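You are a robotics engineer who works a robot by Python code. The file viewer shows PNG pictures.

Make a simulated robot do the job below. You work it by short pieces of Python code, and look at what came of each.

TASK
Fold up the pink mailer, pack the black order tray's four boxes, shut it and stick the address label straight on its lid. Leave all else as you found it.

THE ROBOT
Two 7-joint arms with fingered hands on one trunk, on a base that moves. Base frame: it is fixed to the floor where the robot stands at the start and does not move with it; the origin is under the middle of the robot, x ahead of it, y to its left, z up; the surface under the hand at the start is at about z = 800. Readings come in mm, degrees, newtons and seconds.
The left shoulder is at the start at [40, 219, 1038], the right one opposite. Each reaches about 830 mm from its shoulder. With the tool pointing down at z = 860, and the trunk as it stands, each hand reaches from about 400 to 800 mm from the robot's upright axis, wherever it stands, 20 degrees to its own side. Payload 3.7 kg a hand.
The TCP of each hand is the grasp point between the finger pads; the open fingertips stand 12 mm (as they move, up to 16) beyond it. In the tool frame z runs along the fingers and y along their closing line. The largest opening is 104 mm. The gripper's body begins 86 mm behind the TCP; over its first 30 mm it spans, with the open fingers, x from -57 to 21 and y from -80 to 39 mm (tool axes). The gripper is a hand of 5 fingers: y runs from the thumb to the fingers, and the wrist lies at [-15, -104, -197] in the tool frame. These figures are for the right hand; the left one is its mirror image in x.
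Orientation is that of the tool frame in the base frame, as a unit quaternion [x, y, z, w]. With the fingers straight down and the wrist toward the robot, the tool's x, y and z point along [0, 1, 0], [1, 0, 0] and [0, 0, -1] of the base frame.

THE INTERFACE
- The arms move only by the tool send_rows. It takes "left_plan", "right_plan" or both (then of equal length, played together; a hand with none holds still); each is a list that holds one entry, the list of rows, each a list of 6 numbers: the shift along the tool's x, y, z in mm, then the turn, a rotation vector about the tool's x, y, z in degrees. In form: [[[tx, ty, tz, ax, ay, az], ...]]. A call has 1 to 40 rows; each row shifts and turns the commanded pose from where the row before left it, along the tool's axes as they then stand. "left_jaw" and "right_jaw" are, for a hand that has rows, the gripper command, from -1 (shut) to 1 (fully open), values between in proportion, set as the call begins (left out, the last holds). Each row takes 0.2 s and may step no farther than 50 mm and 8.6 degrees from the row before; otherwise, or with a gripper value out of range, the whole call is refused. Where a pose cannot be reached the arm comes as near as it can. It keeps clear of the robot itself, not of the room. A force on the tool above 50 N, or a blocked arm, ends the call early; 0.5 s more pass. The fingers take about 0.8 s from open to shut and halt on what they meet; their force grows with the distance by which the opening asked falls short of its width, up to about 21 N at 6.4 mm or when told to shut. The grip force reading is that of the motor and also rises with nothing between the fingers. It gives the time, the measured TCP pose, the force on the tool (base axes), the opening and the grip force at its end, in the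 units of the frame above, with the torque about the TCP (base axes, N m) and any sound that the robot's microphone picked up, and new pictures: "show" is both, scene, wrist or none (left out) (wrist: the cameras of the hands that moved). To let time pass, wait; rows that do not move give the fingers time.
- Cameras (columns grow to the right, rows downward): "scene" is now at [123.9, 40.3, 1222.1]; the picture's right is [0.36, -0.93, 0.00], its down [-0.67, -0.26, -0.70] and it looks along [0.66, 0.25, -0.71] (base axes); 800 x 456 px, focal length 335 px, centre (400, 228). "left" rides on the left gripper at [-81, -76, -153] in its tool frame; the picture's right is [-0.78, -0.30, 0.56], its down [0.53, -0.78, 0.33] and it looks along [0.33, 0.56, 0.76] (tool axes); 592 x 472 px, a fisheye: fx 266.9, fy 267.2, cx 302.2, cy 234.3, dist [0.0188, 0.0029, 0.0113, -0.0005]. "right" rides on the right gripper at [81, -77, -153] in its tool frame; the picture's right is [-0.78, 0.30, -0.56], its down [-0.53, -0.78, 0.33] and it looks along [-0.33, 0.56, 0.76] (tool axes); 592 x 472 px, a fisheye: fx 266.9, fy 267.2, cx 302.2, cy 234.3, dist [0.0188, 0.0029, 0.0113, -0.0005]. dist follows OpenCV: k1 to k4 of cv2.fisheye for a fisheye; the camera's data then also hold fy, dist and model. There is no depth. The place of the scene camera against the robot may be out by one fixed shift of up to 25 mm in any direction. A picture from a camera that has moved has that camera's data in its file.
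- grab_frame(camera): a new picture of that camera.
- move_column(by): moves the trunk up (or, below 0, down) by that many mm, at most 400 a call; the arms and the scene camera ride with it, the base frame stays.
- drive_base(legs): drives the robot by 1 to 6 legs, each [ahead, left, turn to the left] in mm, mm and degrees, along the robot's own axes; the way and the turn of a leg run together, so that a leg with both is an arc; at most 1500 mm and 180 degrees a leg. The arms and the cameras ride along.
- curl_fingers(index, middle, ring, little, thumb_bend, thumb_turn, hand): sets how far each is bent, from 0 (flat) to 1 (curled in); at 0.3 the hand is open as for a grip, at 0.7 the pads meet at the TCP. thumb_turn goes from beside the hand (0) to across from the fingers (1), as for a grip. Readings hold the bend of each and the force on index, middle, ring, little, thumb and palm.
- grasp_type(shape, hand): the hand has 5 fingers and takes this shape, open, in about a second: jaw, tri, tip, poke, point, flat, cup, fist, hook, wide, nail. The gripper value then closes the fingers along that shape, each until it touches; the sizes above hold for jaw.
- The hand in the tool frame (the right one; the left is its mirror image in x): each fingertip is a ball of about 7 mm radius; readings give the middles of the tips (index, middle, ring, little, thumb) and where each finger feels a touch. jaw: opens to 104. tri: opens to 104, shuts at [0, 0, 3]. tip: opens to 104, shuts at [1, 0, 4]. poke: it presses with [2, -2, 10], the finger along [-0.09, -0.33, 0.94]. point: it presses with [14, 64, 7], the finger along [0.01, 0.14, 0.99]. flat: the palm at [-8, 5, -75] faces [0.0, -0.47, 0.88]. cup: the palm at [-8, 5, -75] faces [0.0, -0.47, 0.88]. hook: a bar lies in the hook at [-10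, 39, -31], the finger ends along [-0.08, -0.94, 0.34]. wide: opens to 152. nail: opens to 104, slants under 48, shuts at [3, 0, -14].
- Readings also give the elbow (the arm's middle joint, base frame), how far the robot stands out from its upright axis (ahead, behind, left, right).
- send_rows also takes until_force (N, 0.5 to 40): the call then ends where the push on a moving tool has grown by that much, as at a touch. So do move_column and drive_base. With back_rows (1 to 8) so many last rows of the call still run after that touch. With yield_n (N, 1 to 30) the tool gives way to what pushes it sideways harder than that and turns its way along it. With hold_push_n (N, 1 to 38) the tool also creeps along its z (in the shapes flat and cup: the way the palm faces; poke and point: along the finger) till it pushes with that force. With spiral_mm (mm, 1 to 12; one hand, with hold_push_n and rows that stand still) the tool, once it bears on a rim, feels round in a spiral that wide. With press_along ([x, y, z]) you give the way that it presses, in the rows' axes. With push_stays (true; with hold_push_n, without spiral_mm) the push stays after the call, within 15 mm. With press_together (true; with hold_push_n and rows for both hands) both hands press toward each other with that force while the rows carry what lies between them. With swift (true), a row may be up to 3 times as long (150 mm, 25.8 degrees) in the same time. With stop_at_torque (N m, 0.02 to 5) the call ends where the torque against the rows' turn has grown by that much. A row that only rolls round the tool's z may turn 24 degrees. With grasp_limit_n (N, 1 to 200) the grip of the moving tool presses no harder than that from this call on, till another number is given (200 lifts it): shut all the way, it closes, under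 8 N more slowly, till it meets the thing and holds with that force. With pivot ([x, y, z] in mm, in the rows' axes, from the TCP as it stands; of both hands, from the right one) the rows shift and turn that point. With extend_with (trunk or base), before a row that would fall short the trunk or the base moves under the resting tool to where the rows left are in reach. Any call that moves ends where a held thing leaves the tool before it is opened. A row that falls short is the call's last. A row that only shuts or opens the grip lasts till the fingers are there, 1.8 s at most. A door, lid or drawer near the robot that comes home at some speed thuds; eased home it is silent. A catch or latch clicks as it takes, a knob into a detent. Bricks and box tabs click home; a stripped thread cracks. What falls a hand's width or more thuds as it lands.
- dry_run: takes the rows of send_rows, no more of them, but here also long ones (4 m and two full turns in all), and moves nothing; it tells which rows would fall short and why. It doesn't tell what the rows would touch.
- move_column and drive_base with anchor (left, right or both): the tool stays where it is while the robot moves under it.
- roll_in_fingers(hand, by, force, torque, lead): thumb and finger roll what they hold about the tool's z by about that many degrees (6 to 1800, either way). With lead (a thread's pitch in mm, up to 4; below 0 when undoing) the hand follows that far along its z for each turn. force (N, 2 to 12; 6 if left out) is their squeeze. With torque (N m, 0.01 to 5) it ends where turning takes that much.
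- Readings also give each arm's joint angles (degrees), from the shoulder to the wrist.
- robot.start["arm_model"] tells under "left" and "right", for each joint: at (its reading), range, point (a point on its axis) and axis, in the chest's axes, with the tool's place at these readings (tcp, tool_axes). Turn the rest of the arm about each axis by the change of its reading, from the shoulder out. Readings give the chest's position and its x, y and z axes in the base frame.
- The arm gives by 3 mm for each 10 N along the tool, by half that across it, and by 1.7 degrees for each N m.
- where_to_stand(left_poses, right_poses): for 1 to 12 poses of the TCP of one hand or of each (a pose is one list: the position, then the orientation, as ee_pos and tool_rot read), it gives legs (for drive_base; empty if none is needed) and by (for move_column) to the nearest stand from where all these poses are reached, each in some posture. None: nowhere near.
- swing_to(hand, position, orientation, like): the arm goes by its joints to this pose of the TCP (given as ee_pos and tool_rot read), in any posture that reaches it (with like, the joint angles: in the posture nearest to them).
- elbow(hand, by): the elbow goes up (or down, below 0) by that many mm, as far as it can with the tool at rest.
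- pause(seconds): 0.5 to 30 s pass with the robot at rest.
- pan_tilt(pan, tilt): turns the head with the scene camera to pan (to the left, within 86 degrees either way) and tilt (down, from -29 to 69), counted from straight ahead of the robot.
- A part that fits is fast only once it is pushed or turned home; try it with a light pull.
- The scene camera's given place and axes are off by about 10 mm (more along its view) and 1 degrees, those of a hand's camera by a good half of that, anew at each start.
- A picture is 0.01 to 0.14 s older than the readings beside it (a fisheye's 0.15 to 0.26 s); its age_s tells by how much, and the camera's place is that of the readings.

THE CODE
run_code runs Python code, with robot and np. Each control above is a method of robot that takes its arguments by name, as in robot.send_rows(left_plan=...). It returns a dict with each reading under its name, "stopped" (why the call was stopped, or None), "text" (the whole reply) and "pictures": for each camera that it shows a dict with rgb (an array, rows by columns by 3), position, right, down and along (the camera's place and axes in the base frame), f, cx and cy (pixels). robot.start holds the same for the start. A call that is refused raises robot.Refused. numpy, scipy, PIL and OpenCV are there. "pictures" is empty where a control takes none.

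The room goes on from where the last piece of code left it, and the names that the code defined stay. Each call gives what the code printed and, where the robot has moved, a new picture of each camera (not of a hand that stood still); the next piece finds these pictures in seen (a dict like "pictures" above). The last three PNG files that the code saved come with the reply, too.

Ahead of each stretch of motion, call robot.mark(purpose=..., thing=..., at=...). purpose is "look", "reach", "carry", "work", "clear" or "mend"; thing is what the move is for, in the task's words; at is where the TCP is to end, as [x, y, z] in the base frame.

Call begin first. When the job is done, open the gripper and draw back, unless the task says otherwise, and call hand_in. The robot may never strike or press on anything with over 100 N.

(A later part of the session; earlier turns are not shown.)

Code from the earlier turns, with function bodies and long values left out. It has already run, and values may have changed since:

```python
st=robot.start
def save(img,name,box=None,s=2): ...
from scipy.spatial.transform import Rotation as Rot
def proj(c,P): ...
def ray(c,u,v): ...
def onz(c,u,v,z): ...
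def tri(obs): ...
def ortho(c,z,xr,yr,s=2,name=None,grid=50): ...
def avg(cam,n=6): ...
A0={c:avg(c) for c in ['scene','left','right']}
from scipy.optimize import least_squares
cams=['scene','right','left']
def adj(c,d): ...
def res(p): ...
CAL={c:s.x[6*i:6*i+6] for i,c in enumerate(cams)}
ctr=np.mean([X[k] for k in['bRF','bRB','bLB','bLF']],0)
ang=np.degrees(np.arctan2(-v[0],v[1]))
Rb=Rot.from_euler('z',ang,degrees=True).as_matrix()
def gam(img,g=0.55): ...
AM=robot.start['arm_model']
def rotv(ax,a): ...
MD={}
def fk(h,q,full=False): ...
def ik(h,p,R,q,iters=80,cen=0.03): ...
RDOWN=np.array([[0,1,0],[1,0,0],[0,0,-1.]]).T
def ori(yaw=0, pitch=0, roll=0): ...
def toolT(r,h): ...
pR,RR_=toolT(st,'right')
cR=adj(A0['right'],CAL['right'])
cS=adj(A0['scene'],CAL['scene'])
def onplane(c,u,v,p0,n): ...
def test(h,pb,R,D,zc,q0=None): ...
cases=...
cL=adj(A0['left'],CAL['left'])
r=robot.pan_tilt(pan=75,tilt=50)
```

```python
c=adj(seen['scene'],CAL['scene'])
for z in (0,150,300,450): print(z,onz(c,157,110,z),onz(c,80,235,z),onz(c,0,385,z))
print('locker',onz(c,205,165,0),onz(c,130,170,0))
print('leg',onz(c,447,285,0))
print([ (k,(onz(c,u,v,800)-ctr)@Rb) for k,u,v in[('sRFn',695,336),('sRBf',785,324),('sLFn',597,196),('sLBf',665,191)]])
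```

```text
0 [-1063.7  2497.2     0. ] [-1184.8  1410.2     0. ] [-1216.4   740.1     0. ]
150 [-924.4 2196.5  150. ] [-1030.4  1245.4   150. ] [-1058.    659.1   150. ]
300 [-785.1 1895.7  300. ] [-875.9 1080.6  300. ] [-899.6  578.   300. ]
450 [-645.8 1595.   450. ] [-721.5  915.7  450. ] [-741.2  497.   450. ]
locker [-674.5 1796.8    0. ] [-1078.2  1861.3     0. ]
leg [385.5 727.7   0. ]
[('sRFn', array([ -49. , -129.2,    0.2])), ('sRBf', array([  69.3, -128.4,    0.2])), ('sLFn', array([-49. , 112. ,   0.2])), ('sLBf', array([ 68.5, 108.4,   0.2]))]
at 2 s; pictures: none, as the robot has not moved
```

```python
robot.mark(purpose='reach',thing='pink mailer: stand square in front of it',at=[456,226,1050])
robot.pan_tilt(pan=0,tilt=46)
r=robot.drive_base(legs=[[-22,347,-7.4]])
print(r['text'])
A1={c:avg(c,4) for c in cams}
for c,p in A1.items(): print(c,{k:v for k,v in p.items() if k in('position','along')})
save(A1['scene']['rgb'],'a.png',None,2)
```

```text
clock: 6.4
left_ee_pos: [460.4, 577.4, 1084.4]
left_tool_rot: [0.752, 0.659, -0.002, 0.001]
left_wrist_force: [-0.6, 0.4, 0.3]
left_wrist_torque: [-0.01, -0.01, 0.02]
left_grip_width: 103.5
left_finger_force: 0.0
left_shape: jaw
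left_bend: [0.3, 0.3, 0.3, 0.3, 0.3, 0.97]
left_finger forces: [0.1, 0.1, 0.1, 0.0, 0.0, 0.0]
left_fingertips: [[-6.5, 58.1, 2.6], [11.6, 59.2, 4.4], [28.4, 59.3, 0.0], [42.7, 56.6, -18.9], [0.8, -58.7, 2.2]]
left_joint angles: [93.2, 55.4, -40.4, 110.8, 78.9, -115.2, 44.7]
left_elbow: [291.8, 785.8, 1063.8]
right_ee_pos: [454.7, 227.5, 1048.6]
right_tool_rot: [0.752, 0.659, -0.003, 0.0]
right_wrist_force: [-0.9, -0.2, -0.1]
right_wrist_torque: [-0.01, -0.01, -0.01]
right_grip_width: 103.8
right_finger_force: 0.0
right_shape: jaw
right_bend: [0.3, 0.3, 0.3, 0.3, 0.3, 0.97]
right_finger forces: [0.0, 0.0, 0.0, 0.0, 0.0, 0.0]
right_fingertips: [[6.9, 57.5, 3.1], [-11.0, 58.9, 4.4], [-28.9, 58.8, 0.6], [-42.9, 57.0, -19.2], [0.3, -58.8, 1.4]]
right_joint angles: [104.6, 25.6, -66.9, 103.6, -107.2, 106.7, -108.7]
right_elbow: [276.1, -27.3, 1121.6]
trunk travel left (down, up): [-275.0, 196.0]
robot x, y, heading: [1.0, 350.5, -7.7]
stands out: [544.0, 409.0, 554.0, 407.0]
chest position: [3.4, 352.4, 1038.7]
chest axes: [[0.9912, -0.1324, -0.0015], [0.1324, 0.9912, -0.0016], [0.0017, 0.0014, 1.0]]
head pan, tilt: [0.0, 46.1]
scene {'position': array([ 129.8,  335. , 1220.7]), 'along': array([ 0.7, -0.1, -0.7])}
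right {'position': array([ 390.6,  317. , 1201.2]), 'along': array([ 0.5, -0.4, -0.8])}
left {'position': array([ 373.8,  507.5, 1236.6]), 'along': array([ 0.6,  0.3, -0.8])}
at 6 s; pictures: scene, right, left, a.png
```

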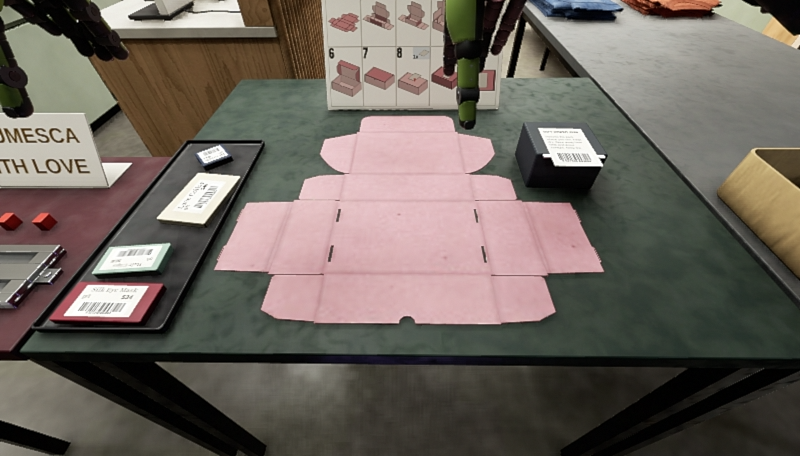

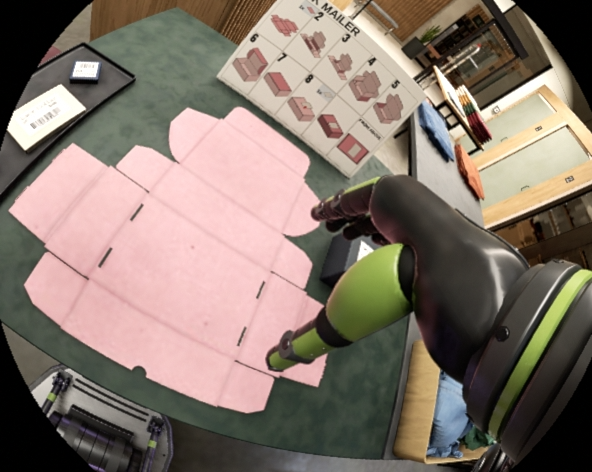

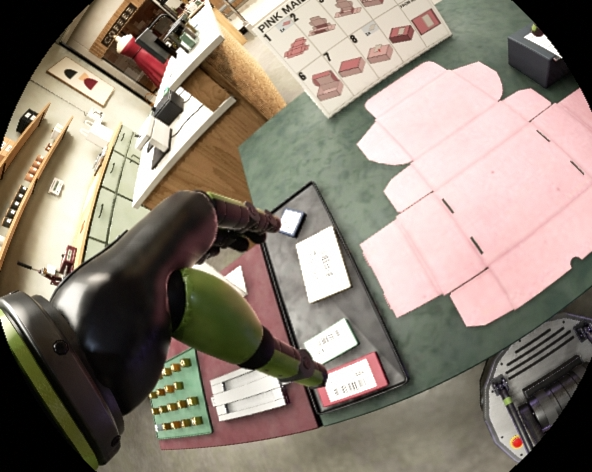

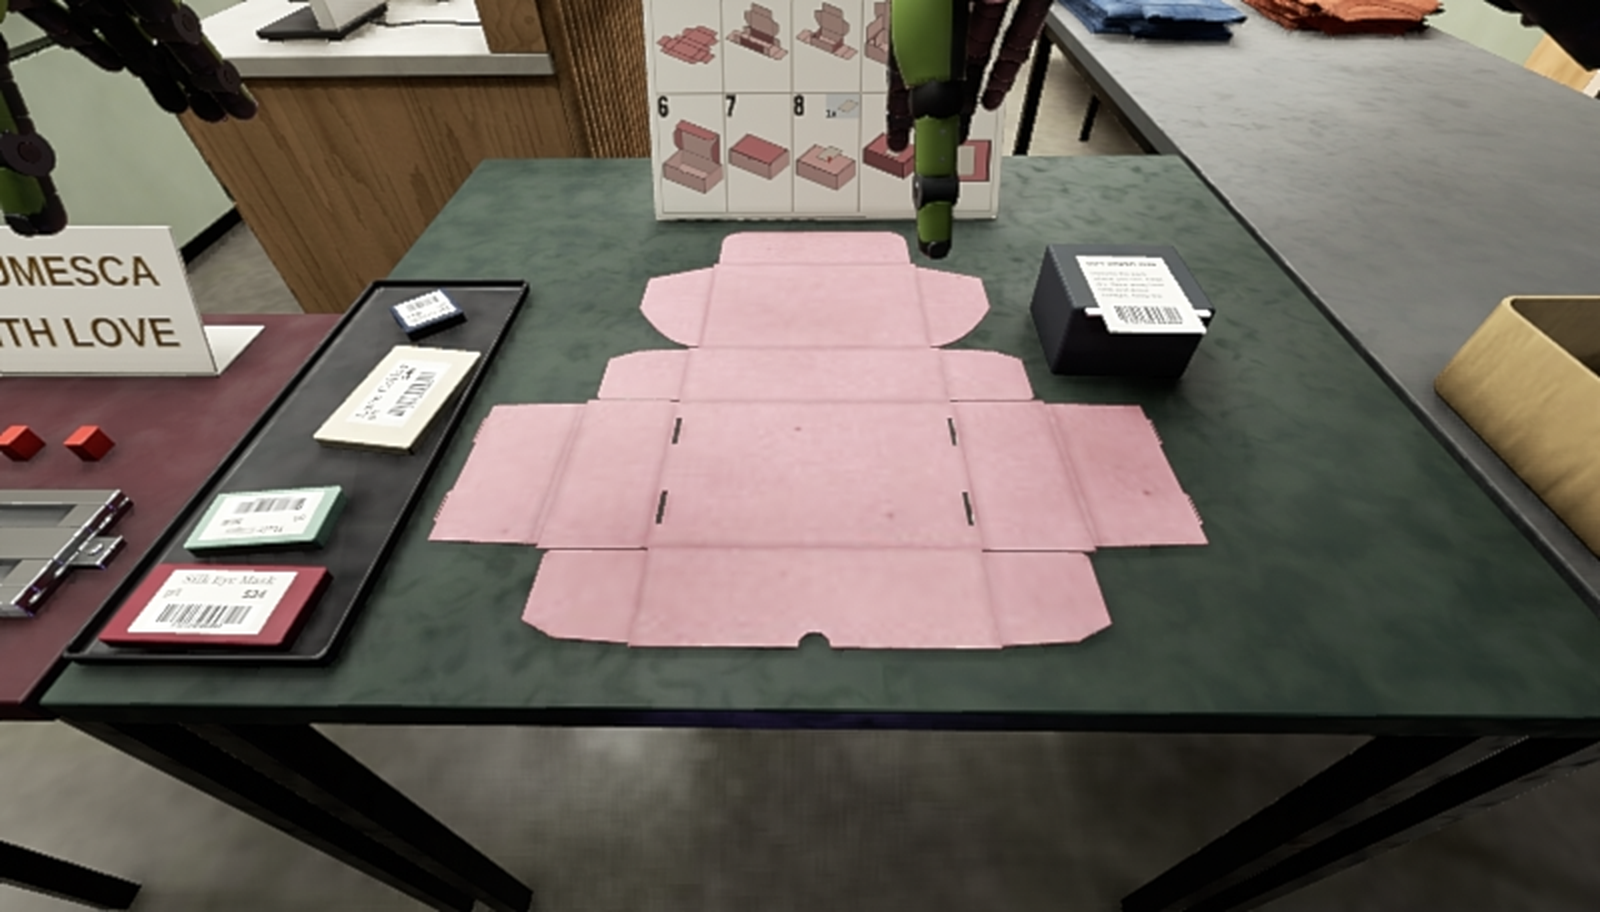

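```python
from scipy.ndimage import map_coordinates
def Rz(a): return Rot.from_euler('z',a,degrees=True).as_matrix()
dims0=dict(xf=161.5,ye=200.3,xi=75,yi=291.7,yd=185.7,xt=389,yt=110,xs=82,xb=0)
def segs(d):
    S=[]
    for s in(1,-1):
        S+=[((-d['xf'],s*18),(-d['xf'],s*118),(-1,0)),((-138,s*d['ye']),(-92,s*d['ye']),(0,s)),((92,s*d['ye']),(138,s*d['ye']),(0,s)),
            ((-d['xi'],s*222),(-d['xi'],s*286),(-1,0)),((d['xi'],s*222),(d['xi'],s*286),(1,0)),((-20,s*d['yi']),(20,s*d['yi']),(0,s)),
            ((240,s*d['yd']),(282,s*d['yd']),(0,s)),((d['xt'],0),(d['xt'],s*80),(1,0)),((328,s*d['yt']),(360,s*d['yt']),(0,s))]
    P=[];N=[];T=[]
    for a,b,n in S:
        for t in np.linspace(0,1,8): P.append([a[0]+(b[0]-a[0])*t,a[1]+(b[1]-a[1])*t,0]);N.append([n[0],n[1],0])
    return np.array(P,float),np.array(N,float)
views=[('scene0',A0['scene']),('right',A0['right']),('left',A0['left']),('scene1',A1['scene']),('right',A1['right']),('left',A1['left'])]
keys=['scene0','scene1','right','left']; dk=['xf','ye','xi','yi','yd','xt','yt']
def unpack(p):
    cal={k:p[6*i:6*i+6] for i,k in enumerate(keys)}; b=p[24:28]; d=dict(dims0); d.update(zip(dk,p[28:])); return cal,b,d
def findedges(c,P,N,w):
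    g=(c['rgb'][...,0].astype(float)/255)**1.0; out=[]
    ts=np.linspace(-w,w,81)
    for i,(p,n) in enumerate(zip(P,N)):
        uv=proj(c,p+ts[:,None]*n)
        if uv.min()<3 or uv[:,0].max()>g.shape[1]-3 or uv[:,1].max()>g.shape[0]-3: continue
        pr=map_coordinates(g,[uv[:,1]-.5,uv[:,0]-.5],order=1); gg=map_coordinates(c['rgb'][...,1]/255.,[uv[:,1]-.5,uv[:,0]-.5],order=1)
        hi,lo=pr[:8].mean(),pr[-8:].mean()
        if hi<0.65 or lo>0.5 or lo<0.1 or gg[-8:].mean()<lo or gg[-8:].mean()>lo*1.45: continue
        m=(hi+lo)/2; k=np.argmax(pr<m)
        if k==0: continue
        t=ts[k-1]+(ts[k]-ts[k-1])*(pr[k-1]-m)/(pr[k-1]-pr[k])
        e=proj(c,p+t*n); tg=proj(c,p+t*n+np.cross([0,0,1],n))-e; tg/=np.linalg.norm(tg)
        out.append((i,e,np.array([-tg[1],tg[0]])))
    return out
p=np.r_[CAL['scene'],CAL['scene'],CAL['right'],CAL['left'],ctr,ang,[dims0[k] for k in dk]]
tipobs=[('scene1',A1['scene'],934/2,238/2,toolT(r,'right'),r['right_fingertips'][4]),('right',A1['right'],250+95/4,160+800/4,toolT(r,'right'),r['right_fingertips'][4]),
 ('right',A1['right'],250+270/4,160+215/4,toolT(r,'right'),r['right_fingertips'][0]),('left',A1['left'],230+180/4,100+497/4,toolT(r,'left'),r['left_fingertips'][0]),('left',A1['left'],230+350/4,100+1110/4,toolT(r,'left'),r['left_fingertips'][4])]
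for w in(16,10,7,7):
    cal,b,d=unpack(p); P,N=segs(d); E=[findedges(adj(c,cal[k]),P@Rz(b[3]).T+b[:3],N@Rz(b[3]).T,w) for k,c in views]
    def res(p):
        cal,b,d=unpack(p); P,N=segs(d); Pw=P@Rz(b[3]).T+b[:3]; rr=[]
        for (k,c),e in zip(views,E):
            idx=[x[0] for x in e]; uv=proj(adj(c,cal[k]),Pw[idx]); rr+=list(((uv-np.array([x[1] for x in e]))*np.array([x[2] for x in e])).sum(1)/0.5)
        for k,c,u,v,(pp,R),t in tipobs: rr+=list((proj(adj(c,cal[k]),pp+R@t)-[u,v])/1.5)
        for k in keys:
            sc=(15,1.2) if k[0]=='s' else (5,.6); rr+=list(cal[k][:3]/sc[0])+list(cal[k][3:]/sc[1])
        rr+=list((cal['scene0']-cal['scene1'])[:3]/6)+list((cal['scene0']-cal['scene1'])[3:]/.3)
        return np.array(rr)
    s=least_squares(res,p,loss='soft_l1'); p=s.x; print([len(e) for e in E],s.cost)
cal,b,d=unpack(p); np.set_printoptions(precision=2); print(cal,b,d); print(res(p)[-40:-30]*1.5); np.set_printoptions(precision=1)
CAL={'scene':cal['scene1'],'right':cal['right'],'left':cal['left']}
BC=b[:3].copy(); BA=b[3]
def cam(c,name): return adj(c,CAL[name])
def W(pb): return np.asarray(pb,float)@Rz(BA).T+BC
def Bx(pw): return (np.asarray(pw,float)-BC)@Rz(BA)
def orthoB(c,z,xr,yr,s=2,name=None,grid=50):
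    c=dict(c); c['position']=Bx(c['position'])
    for k in('right','down','along'): c[k]=c[k]@Rz(BA)
    return ortho(c,z,xr,yr,s,name,grid)
orthoB(cam(A1['scene'],'scene'),0,(-230,440),(-380,500),1.8,'a.png')
orthoB(cam(A1['right'],'right'),0,(-230,440),(-380,500),1.8,'b.png')
```

```text
[143, 93, 115, 126, 121, 82] 90.58367197706612
[142, 93, 116, 140, 124, 98] 81.63728222763618
[125, 91, 116, 127, 117, 100] 80.75947825409142
[125, 88, 116, 127, 116, 99] 80.46800856087626
{'scene0': array([ 4.48, 17.79, 12.93, -0.07, -0.9 ,  0.06]), 'scene1': array([ 7.03, 17.02, 13.68, -0.05, -0.99,  0.09]), 'right': array([-3.42,  3.75,  0.02,  0.13,  0.54,  0.37]), 'left': array([ 6.02, -3.84,  6.37,  0.62,  1.  ,  0.51])} [492.61 276.83 799.63  -7.81] {'xf': np.float64(158.9628787969543), 'ye': np.float64(196.83570980678795), 'xi': np.float64(75.80083904413972), 'yi': np.float64(286.8719077196641), 'yd': np.float64(183.06874598961167), 'xt': np.float64(387.6153467385986), 'yt': np.float64(109.1819451523774), 'xs': 82, 'xb': 0}
[ 0.87  0.88  1.77 -0.22 -2.54  1.04 -0.33  0.99 -0.67 -1.07]
at 6 s; pictures: a.png, b.png
```

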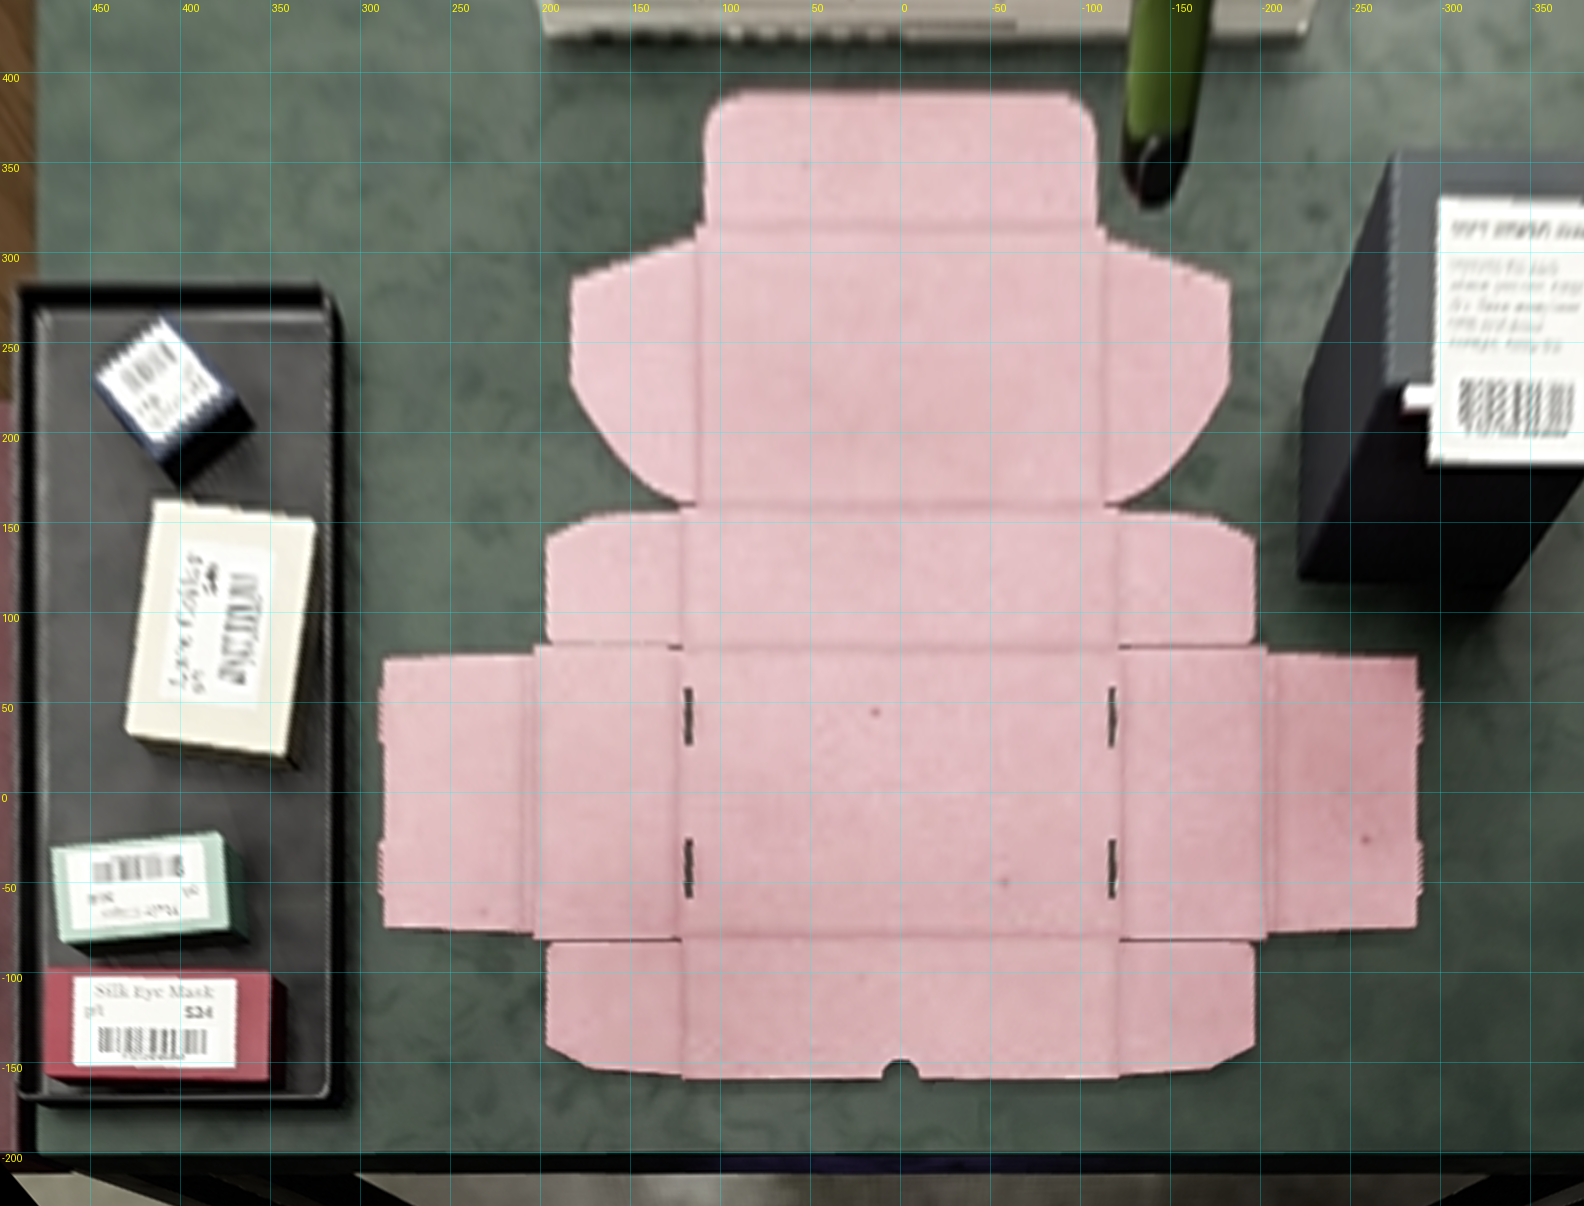

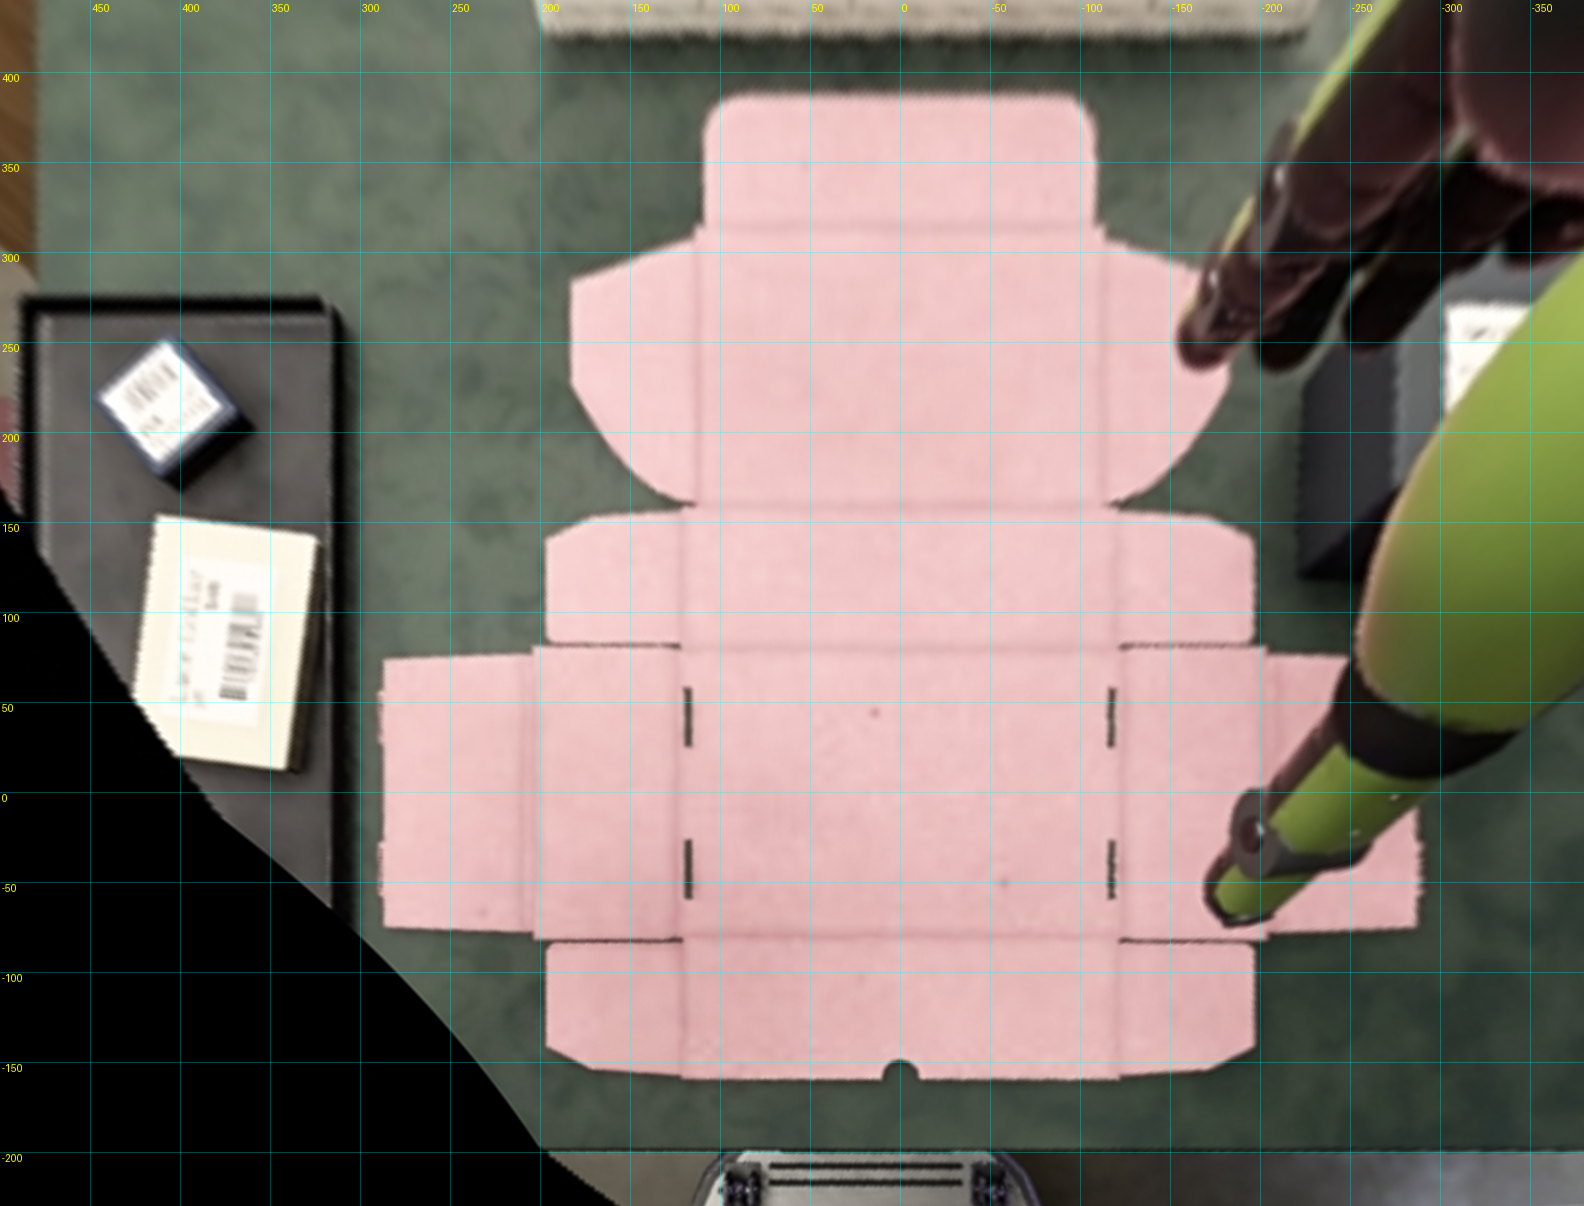

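```python
from scipy.spatial.transform import Slerp
LAST={'r':r}
def rd(): return LAST['r']
def pose(h,r=None):
    p,R=toolT(r or rd(),h); return Bx(p),Rz(BA).T@R
def tips(h,r=None):
    r=r or rd(); p,R=pose(h,r); return np.array(r[h+'_fingertips'])@R.T+p
def ypr(R):
    e=Rot.from_matrix(R@RDOWN.T).as_euler('ZXY',degrees=True); return np.array([e[0],-e[2],e[1]])
def keep(r): LAST['r']=r; return r
def rep(r=None,hs=('left','right'),extra=True):
    r=r or rd()
    print('t',r['clock'],'stopped:',r['stopped'],{k:v for k,v in r.items() if any(s in k for s in('sound','mean','touch','note','push'))})
    for h in hs:
        p,R=pose(h,r)
        print(f" {h[0].upper()} p{p} ypr{ypr(R)} F{np.array(r[h+'_wrist_force'])@Rz(BA)} w{r[h+'_grip_width']} ff{r[h+'_finger forces']} q{np.round(r[h+'_joint angles']).astype(int).tolist()}")
        if extra: t=tips(h,r); print('    idx',t[0],'mid',t[1],'thumb',t[4])
def path(start,wps,v=40,w=7.5,smooth=2,ease=True):
    # dense polyline through waypoints, corners rounded, eased at both ends; one pose per row
    K=[start]+list(wps); c=[0]
    for a,b in zip(K,K[1:]): c.append(c[-1]+max(np.linalg.norm(np.array(b[0])-a[0])/v,np.degrees(Rot.from_matrix(a[1].T@b[1]).magnitude())/w,1e-3))
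    c=np.array(c); L=c[-1]; n=max(int(np.ceil(L+(1.0 if ease and L>1 else 0))),1)
    sp=np.ones(n)
    if ease and n>2: sp[0]=sp[-1]=0.5
    s=np.minimum(np.cumsum(sp)/sp.sum()*L,L); P=np.array([k[0] for k in K],float); sl=Slerp(c,Rot.from_matrix([k[1] for k in K]))
    out=[]
    for t in s:
        hw=min(smooth*0.25,t,L-t); tt=np.clip(t+np.linspace(-hw,hw,5),0,L)
        out.append((np.array([np.interp(tt,c,P[:,i]).mean() for i in range(3)]),sl(tt).mean().as_matrix()))
    return out
def torows(start,ps):
    rows=[]; p,R=start
    for p2,R2 in ps:
        rows.append([float(x) for x in np.r_[(np.array(p2)-p)@R,np.degrees(Rot.from_matrix(R.T@R2).as_rotvec())]]); p,R=np.array(p2),R2
    return rows
def mkplan(left=None,right=None,starts={}):
    pl={}
    for h,ps in(('left',left),('right',right)):
        if ps is not None: pl[h+'_plan']=torows(starts.get(h) or pose(h),ps)
    n=max(len(x) for x in pl.values())
    return {k:[x+[[0.]*6]*(n-len(x))] for k,x in pl.items()}
def dry(left=None,right=None,starts={}):
    d=robot.dry_run(**mkplan(left,right,starts)); print('dry:',d['text'][:700]); return d
def go(left=None,right=None,starts={},**kw):
    return keep(robot.send_rows(**mkplan(left,right,starts),**kw))
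def mv(h,wps,v=40,w=7.5,smooth=2,ease=True): return path(pose(h),[(np.array(p,float),R) for p,R in wps],v,w,smooth,ease)
def mark(purpose,thing,pb): robot.mark(purpose=purpose,thing=thing,at=[float(x) for x in W(pb).round(0)])
def quatW(R): return [float(x) for x in Rot.from_matrix(Rz(BA)@R).as_quat()]
def ikB(h,p,R,q=None,dz=0,dx=0):
    r=rd(); C=np.array(r['chest axes']).T; cp=np.array(r['chest position'])+[0,0,dz]+C[:,0]*dx
    q,e,a,pts=ik(h,(W(p)-cp)@C,C.T@Rz(BA)@R,r[h+'_joint angles'] if q is None else q); m=MD[h]['rng']; mar=min((q-m[:,0]).min(),(m[:,1]-q).min())
    return q,f"e{e:4.0f} a{a:3.0f} mar{mar:4.0f} q{q.round(0)} elb{Bx(pts[3]@C.T+cp).round(0)} wr{Bx(pts[5]@C.T+cp).round(0)}"
qm=[70,31,-67,91,67,-66,10]
for dz in(0,60,120):
  for pb,R in[((-135,-50,10),ori(0,10)),((-135,-50,10),ori(20,10)),((-50,-50,90),ori(0,10)),((-135,-60,110),ori(20,10))]: print(dz,pb,ikB('right',pb,R,qm,dz)[1])
rep()
```

```text
0 (-135, -50, 10) e   0 a  0 mar   3 q[  91.   26. -105.  141.   37. -102.  116.] elb[-161. -331.  241.] wr[-272.  -65.  186.]
0 (-135, -50, 10) e   0 a  0 mar   0 q[ 70.  40. -85. 144.  28. -90.  79.] elb[-214. -399.  154.] wr[-259. -111.  186.]
0 (-50, -50, 90) e   0 a  0 mar  17 q[102.  31. -96. 127.  51. -90.  98.] elb[-179. -357.  296.] wr[-187.  -65.  266.]
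0 (-135, -60, 110) e   3 a  1 mar   0 q[102.  42. -88. 144.  57. -83.  85.] elb[-212. -409.  290.] wr[-254. -119.  289.]
60 (-135, -50, 10) e   0 a  0 mar   6 q[  49.   29.  -82.  137.    7. -109.   85.] elb[-235. -348.  116.] wr[-272.  -65.  186.]
60 (-135, -50, 10) e   0 a  0 mar   4 q[ 47.  40. -76. 140.  12. -87.  68.] elb[-265. -398.  127.] wr[-259. -111.  186.]
60 (-50, -50, 90) e   0 a  0 mar  17 q[ 86.  31. -93. 127.  37. -93.  96.] elb[-174. -358.  280.] wr[-187.  -65.  266.]
60 (-135, -60, 110) e   6 a  1 mar   0 q[ 85.  42. -88. 144.  42. -86.  83.] elb[-206. -407.  281.] wr[-249. -117.  289.]
120 (-135, -50, 10) e   0 a  0 mar  13 q[ 21.  26. -64. 131. -13. -97.  65.] elb[-343. -332.   88.] wr[-272.  -65.  186.]
120 (-135, -50, 10) e   0 a  0 mar  11 q[ 31.  39. -71. 133.   1. -78.  61.] elb[-317. -395.  140.] wr[-259. -111.  186.]
120 (-50, -50, 90) e   0 a  0 mar  19 q[ 65.  31. -84. 125.  21. -95.  87.] elb[-198. -357.  243.] wr[-187.  -65.  266.]
120 (-135, -60, 110) e   0 a  0 mar   0 q[ 60.  42. -81. 144.  22. -88.  74.] elb[-238. -410.  240.] wr[-259. -121.  286.]
t 6.4 stopped: None {}
 L p[-72.8 293.4 284.8] ypr[ 0.3 -0.1 -0.2] F[-0.6  0.3  0.3] w103.5 ff[0.1, 0.1, 0.1, 0.0, 0.0, 0.0] q[93, 55, -40, 111, 79, -115, 45]
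    idx [-14.6 287.2 282.1] mid [-13.6 305.3 280.3] thumb [-131.5  293.9  282.6]
 R p[-30.9 -54.  249. ] ypr[ 0.3 -0.2 -0.3] F[-0.9 -0.3 -0.1] w103.8 ff[0.0, 0.0, 0.0, 0.0, 0.0, 0.0] q[105, 26, -67, 104, -107, 107, -109]
    idx [ 26.6 -46.9 245.6] mid [ 28.1 -64.8 244.4] thumb [-89.7 -54.  247.8]
at 6 s; pictures: none, as the robot has not moved
```

```python
mark('reach','pink mailer: front wall edge',(-135,-55,70))
keep(robot.move_column(by=80))
pb=(-135,-55,70); R=ori(5,0)
q,t=ikB('right',pb,R,[49,29,-82,137,7,-109,85]); print(t)
try:
    keep(robot.swing_to(hand='right',position=[float(x) for x in W(pb)],orientation=quatW(R),like=[float(x) for x in q]))
    keep(robot.grasp_type(shape='nail',hand='right'))
    print(rd()['text'])
except robot.Refused as e: print('refused',e)
rep()
```

```text
e   0 a  0 mar   7 q[ 85.  32. -98. 137.  43. -93. 101.] elb[-178. -365.  292.] wr[-238.  -79.  267.]
clock: 13.8
left_ee_pos: [459.3, 577.1, 1165.1]
left_tool_rot: [0.752, 0.659, -0.001, 0.0]
left_wrist_force: [-1.0, 0.7, 0.3]
left_wrist_torque: [0.02, -0.01, -0.03]
left_grip_width: 103.5
left_finger_force: 0.1
left_shape: jaw
left_bend: [0.3, 0.3, 0.3, 0.3, 0.3, 0.97]
left_finger forces: [0.0, 0.0, 0.1, 0.0, 0.0, 0.0]
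left_fingertips: [[-6.5, 58.1, 2.6], [11.6, 59.2, 4.4], [28.4, 59.3, 0.0], [42.7, 56.6, -18.9], [0.8, -58.7, 2.2]]
left_joint angles: [93.8, 55.4, -40.8, 110.5, 79.0, -115.2, 44.6]
left_elbow: [291.2, 791.0, 1142.1]
right_ee_pos: [352.6, 241.0, 867.9]
right_tool_rot: [0.724, 0.69, 0.001, 0.002]
right_wrist_force: [-0.2, 0.0, 0.2]
right_wrist_torque: [0.02, -0.02, 0.03]
right_grip_width: 97.6
right_finger_force: 0.1
right_shape: nail
right_bend: [0.31, 0.92, 0.94, 0.93, 0.33, 0.97]
right_finger forces: [0.1, 0.1, 0.0, 0.1, 0.0, 0.0]
right_fingertips: [[0.0, 58.4, 2.4], [-9.2, -2.8, -46.5], [-25.5, -6.9, -53.0], [-35.2, -9.3, -55.8], [0.3, -58.8, 1.4]]
right_joint angles: [82.2, 32.8, -94.8, 137.4, 42.1, -95.2, 99.1]
right_elbow: [261.1, -62.5, 1077.6]
trunk travel left (down, up): [-355.0, 116.0]
robot x, y, heading: [1.0, 350.4, -7.7]
stands out: [501.0, 372.0, 553.0, 436.0]
chest position: [2.7, 350.9, 1114.2]
chest axes: [[0.9912, -0.1325, -0.0015], [0.1325, 0.9912, -0.0009], [0.0016, 0.0007, 1.0]]
head pan, tilt: [0.0, 46.1]
t 13.8 stopped: None {}
 L p[-73.8 293.  365.5] ypr[ 0.3 -0.1 -0.1] F[-1.1  0.6  0.3] w103.5 ff[0.0, 0.0, 0.1, 0.0, 0.0, 0.0] q[94, 55, -41, 110, 79, -115, 45]
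    idx [-15.7 286.7 362.8] mid [-14.7 304.8 361. ] thumb [-132.5  293.5  363.3]
 R p[-133.8  -54.5   68.3] ypr[ 5.1  0.2 -0.1] F[-0.2 -0.   0.2] w97.6 ff[0.1, 0.1, 0.0, 0.1, 0.0, 0.0] q[82, 33, -95, 137, 42, -95, 99]
    idx [-75.7 -49.4  66.1] mid [-136.   -63.9  114.8] thumb [-192.4  -59.4   66.6]
at 14 s; pictures: scene, right, left
```

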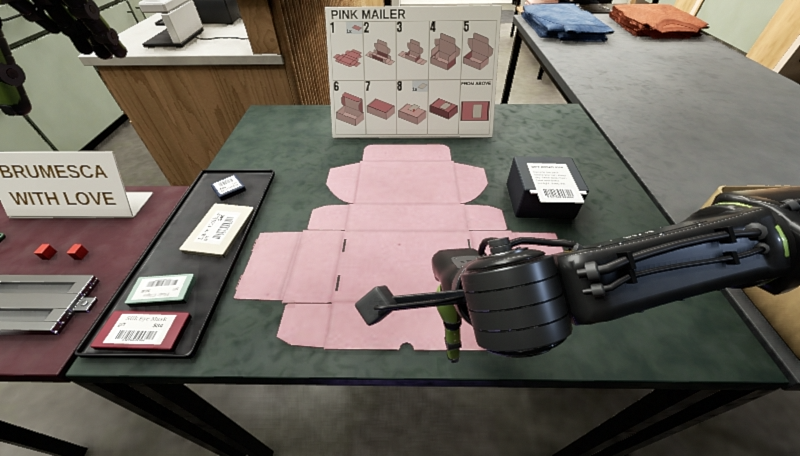

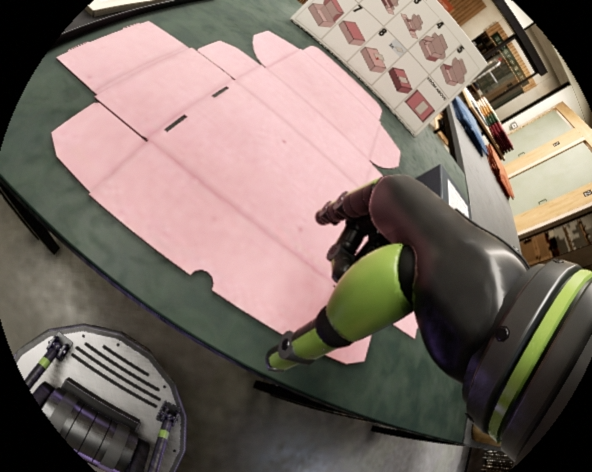

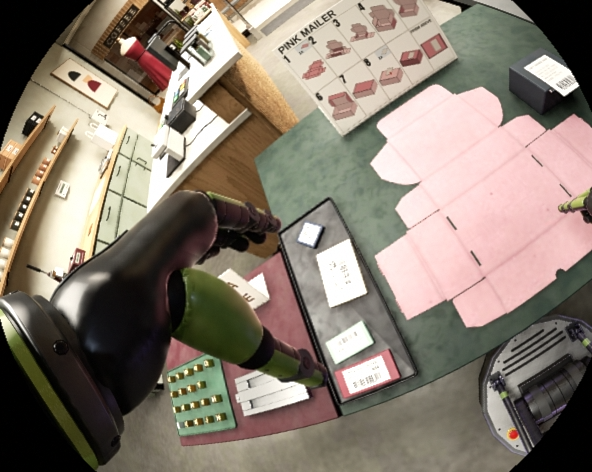

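```python
def jaw(mm): return float(np.clip(mm/104*2-1,-1,1))
RL=ori(-75,0)
pl=mv('left',[((-20,170,170),ori(-50,0)),((10,75,60),RL),((10,75,24),RL)])
pr=mv('right',[((-140,-55,30),ori(0,6))],v=15)
dry(left=pl,right=pr)
mark('reach','pink mailer: hold the base down',(10,75,12))
go(left=pl,right=pr,left_jaw=jaw(30),right_jaw=jaw(42)); rep()
print(rd()['right_fingertips'],rd()['right_bend'],rd()['left_fingertips'],rd()['left_bend'])
r=keep(robot.send_rows(left_plan=[[[0,0,0,0,0,0]]*6],hold_push_n=8,push_stays=True)); print(r['text']); rep()
```

```text
dry: every row is in reach
left fingertips at the last pose, as now bent (base frame): [[513.0, 291.0, 821.0], [530.0, 292.0, 820.0], [547.0, 293.0, 824.0], [561.0, 298.0, 843.0], [504.0, 408.0, 822.0]]
right fingertips at the last pose, as now bent (base frame): [[402.0, 233.0, 835.0], [335.0, 233.0, 878.0], [329.0, 218.0, 885.0], [326.0, 207.0, 892.0], [286.0, 249.0, 823.0]]
t 19.5 stopped: None {}
 L p[ 8.3 73.8 25.1] ypr[-74.9  -0.1   0.1] F[0.2 0.1 0.2] w29.8 ff[0.1, 0.0, 0.0, 0.0, 0.0, 0.0] q[60, 32, -62, 89, 82, -66, -30]
    idx [ 8.  49.9 21.2] mid [24.7 55.4 20.8] thumb [ 2.6 96.6 22.1]
 R p[-141.1  -55.9   31.3] ypr[ 0.1  5.6 -0. ] F[ 0.6 -0.3 -0.3] w41.9 ff[0.0, 0.0, 0.1, 0.1, 0.0, 0.0] q[76, 29, -102, 138, 27, -101, 108]
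    idx [-114.4  -54.3   48.3] mid [-149.6  -65.3   77.5] thumb [-171.4  -55.7   42.8]
[[1.6, 28.2, -14.3], [-9.4, -3.9, -46.8], [-25.0, -6.7, -55.3], [-36.7, -7.3, -61.7], [0.3, -29.0, -14.4]] [0.64, 0.93, 0.95, 0.96, 0.42, 1.0] [[-6.6, 23.0, 3.8], [11.0, 22.0, 4.3], [27.0, 23.0, 0.3], [42.5, 24.7, -12.5], [0.4, -23.5, 3.0]] [0.58, 0.58, 0.58, 0.58, 0.59, 1.0]
clock: 20.9
left_ee_pos: [511.5, 347.9, 815.0]
left_tool_rot: [0.998, 0.064, 0.002, -0.001]
left_wrist_force: [-0.4, 0.9, 8.8]
left_mean force: [-0.3, 0.3, 3.21]
left_still pressing with: 8
left_wrist_torque: [0.14, 0.05, -0.01]
left_grip_width: 30.2
left_finger_force: 0.0
left_shape: jaw
left_bend: [0.59, 0.58, 0.58, 0.58, 0.59, 1.0]
left_finger forces: [1.9, 0.0, 0.0, 0.0, 7.3, 0.0]
left_fingertips: [[-5.6, 21.9, 3.9], [11.0, 22.0, 4.3], [27.0, 23.0, 0.3], [42.5, 24.7, -12.5], [0.4, -23.5, 3.0]]
left_touch: [[-10.2, 23.4, 12.1], -, -, -, [-4.1, -27.3, 12.2]]
left_joint angles: [58.8, 31.9, -62.0, 87.9, 80.9, -65.4, -30.3]
left_elbow: [329.6, 680.1, 982.6]
right_ee_pos: [344.8, 240.8, 831.0]
right_tool_rot: [0.752, 0.657, 0.032, 0.038]
right_wrist_force: [-0.4, -0.6, -1.0]
right_mean force: [-0.02, -0.01, 0.09]
right_wrist_torque: [0.0, -0.03, 0.0]
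right_grip_width: 41.9
right_finger_force: 0.1
right_shape: nail
right_bend: [0.64, 0.93, 0.95, 0.96, 0.42, 1.0]
right_finger forces: [0.0, 0.0, 0.0, 0.0, 0.0, 0.1]
right_fingertips: [[1.6, 28.2, -14.3], [-9.4, -3.9, -46.8], [-25.0, -6.7, -55.3], [-36.7, -7.3, -61.7], [0.3, -29.0, -14.4]]
right_joint angles: [75.8, 29.4, -102.4, 137.8, 26.9, -101.1, 107.7]
right_elbow: [265.4, -42.3, 1040.0]
left joints allow a turn about the tool's z of: [130.0, -190.0]
trunk travel left (down, up): [-355.0, 116.0]
robot x, y, heading: [1.0, 350.5, -7.7]
stands out: [573.0, 372.0, 450.0, 424.0]
chest position: [1.6, 350.1, 1117.1]
chest axes: [[0.9912, -0.1325, -0.001], [0.1325, 0.9912, -0.0001], [0.001, 0.0, 1.0]]
head pan, tilt: [0.0, 46.1]
t 20.9 stopped: None {'left_mean force': [-0.3, 0.3, 3.21], 'left_touch': [[-10.2, 23.4, 12.1], None, None, None, [-4.1, -27.3, 12.2]], 'right_mean force': [-0.02, -0.01, 0.09]}
 L p[ 9.1 73.  15.4] ypr[-74.9  -0.1   0.2] F[-0.5  0.8  8.8] w30.2 ff[1.9, 0.0, 0.0, 0.0, 7.3, 0.0] q[59, 32, -62, 88, 81, -65, -30]
    idx [ 9.4 50.4 11.4] mid [25.4 54.6 11.1] thumb [ 3.3 95.8 12.4]
 R p[-141.5  -55.8   31.4] ypr[ 0.1  5.7 -0.1] F[-0.3 -0.6 -1. ] w41.9 ff[0.0, 0.0, 0.0, 0.0, 0.0, 0.1] q[76, 29, -102, 138, 27, -101, 108]
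    idx [-114.9  -54.1   48.4] mid [-150.   -65.1   77.6] thumb [-171.8  -55.5   42.8]
at 21 s; pictures: scene, right, left
```

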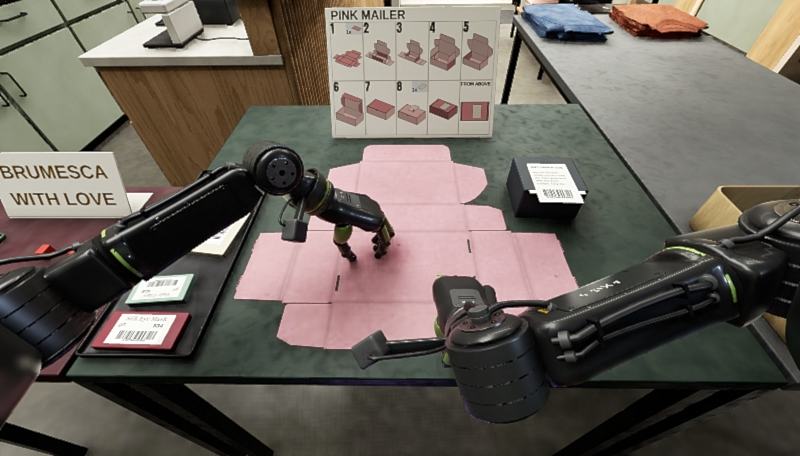

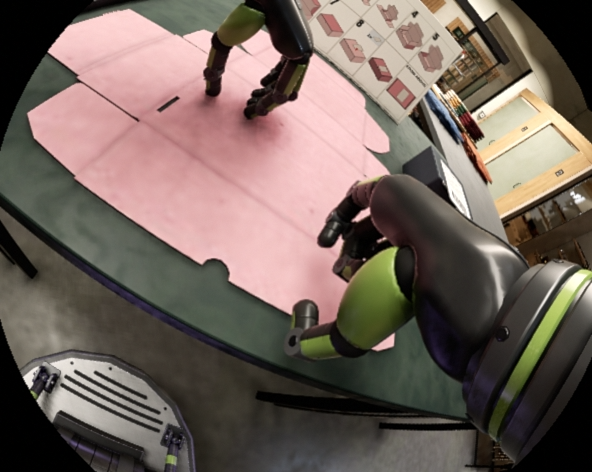

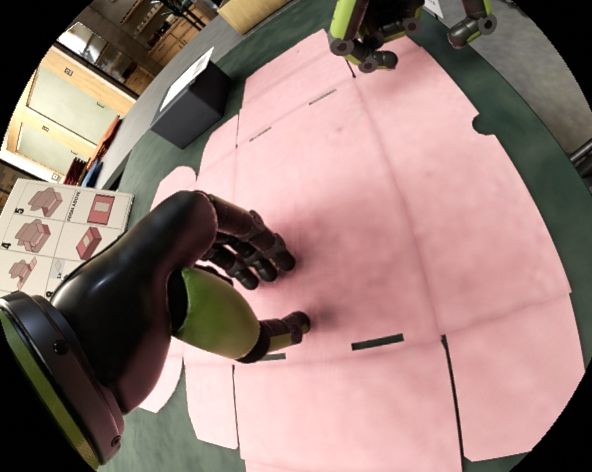

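```python
save(gam(seen['left']['rgb'],0.7),'a.png',(310,0,530,150),6)
save(gam(seen['right']['rgb'],0.7),'b.png',(250,170,450,390),5)
print(rd()['left_touch'])
```

```text
[[-10.2, 23.4, 12.1], None, None, None, [-4.1, -27.3, 12.2]]
at 21 s; pictures: a.png, b.png
```

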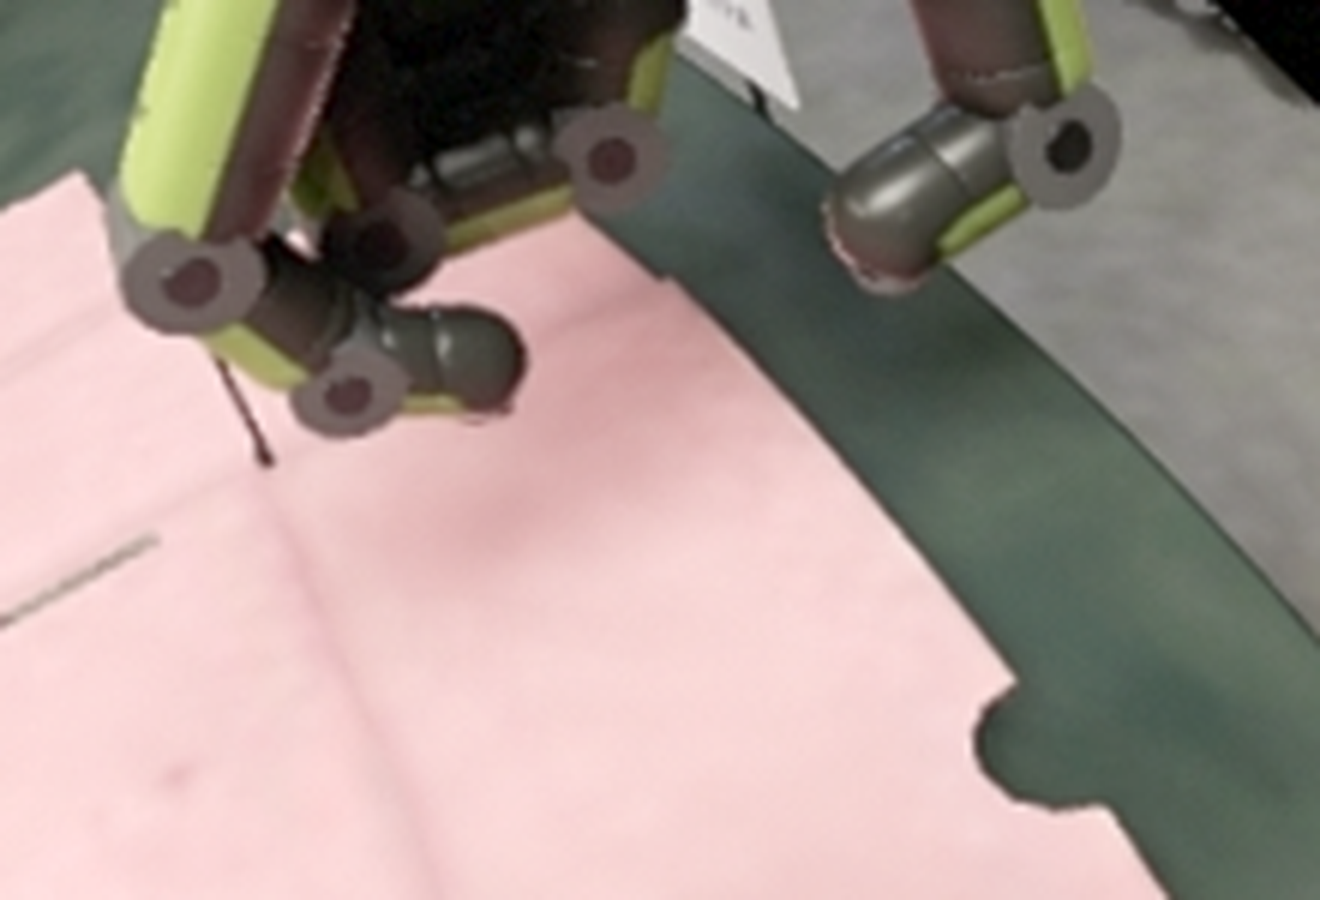

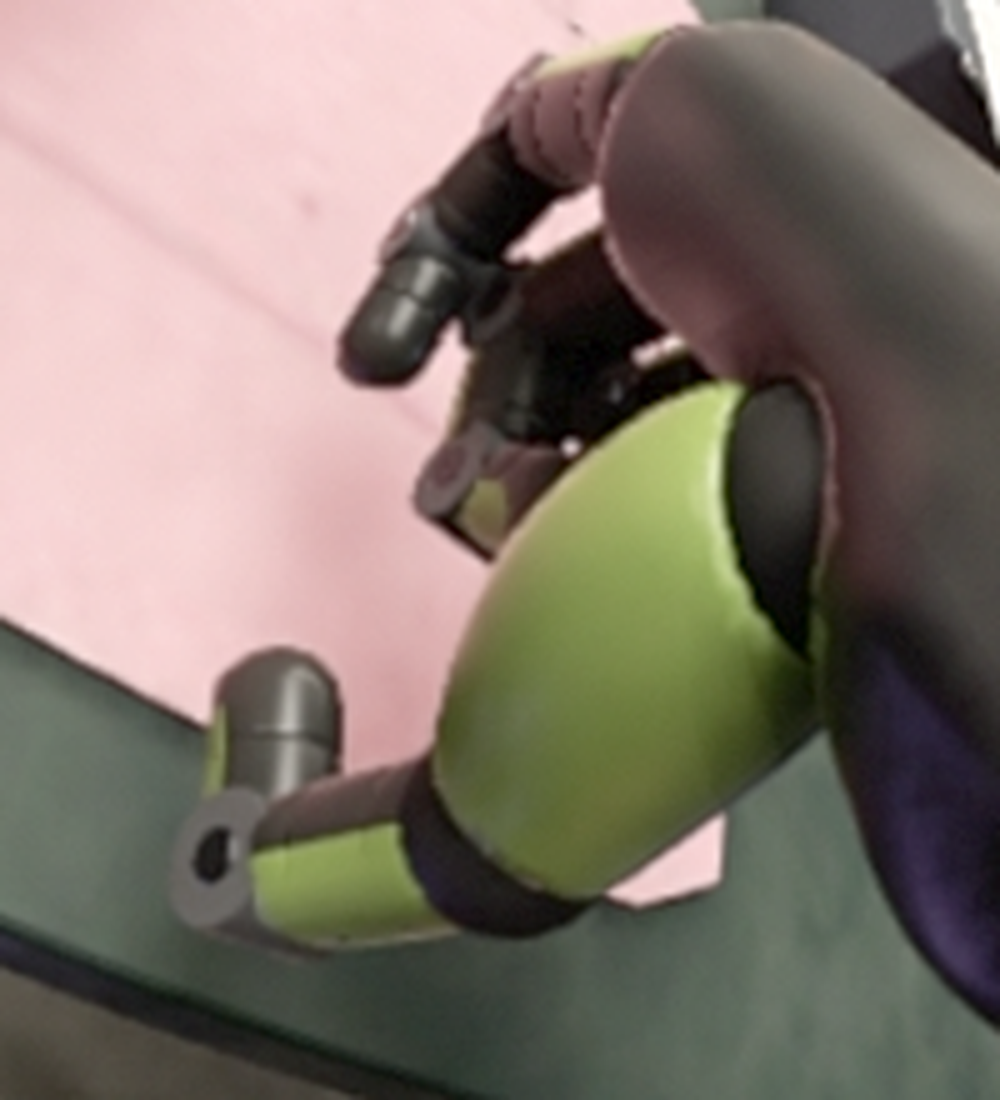

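```python
def rel(h,d,n=1,**kw):
    p,R=pose(h); row=[float(x) for x in (np.array(d,float)/n)@R]+[0.,0.,0.]
    return keep(robot.send_rows(**{h+'_plan':[[row]*n]},**kw))
def touchB(h):
    p,R=pose(h); return [None if t is None else (R@t+p).round(1).tolist() for t in rd().get(h+'_touch',[])]
mark('reach','pink mailer: nail under the front wall edge',(-130,-55,0))
rel('right',(3,0,-26),2); rep(hs=['right'])
rel('right',(0,0,-9),9,until_force=1.5); rep(hs=['right']); print(touchB('right'))
```

```text
t 21.7 stopped: None {'left_touch': [[-9.5, 23.1, 11.5], None, None, None, [-3.8, -26.9, 11.7]]}
 R p[-137.2  -55.8    4.3] ypr[ 0.1  5.6 -0. ] F[ 0.4  0.6 -0.1] w41.9 ff[0.0, 0.0, 0.1, 0.1, 0.0, 0.0] q[74, 29, -106, 135, 22, -98, 108]
    idx [-110.5  -54.1   21.3] mid [-145.6  -65.2   50.5] thumb [-167.5  -55.5   15.8]
t 24.0 stopped: None {'left_touch': [[-9.5, 22.6, 11.9], None, None, None, [-4.1, -24.9, 12.1]]}
 R p[-137.6  -56.4   -2.8] ypr[0.1 5.5 0. ] F[-0.1  0.5  0.7] w41.9 ff[0.1, 0.0, 0.1, 0.0, 0.0, 0.0] q[73, 29, -107, 134, 21, -98, 109]
    idx [-110.9  -54.7   14.1] mid [-146.   -65.8   43.4] thumb [-167.9  -56.1    8.7]
[]
at 24 s; pictures: scene, right
```

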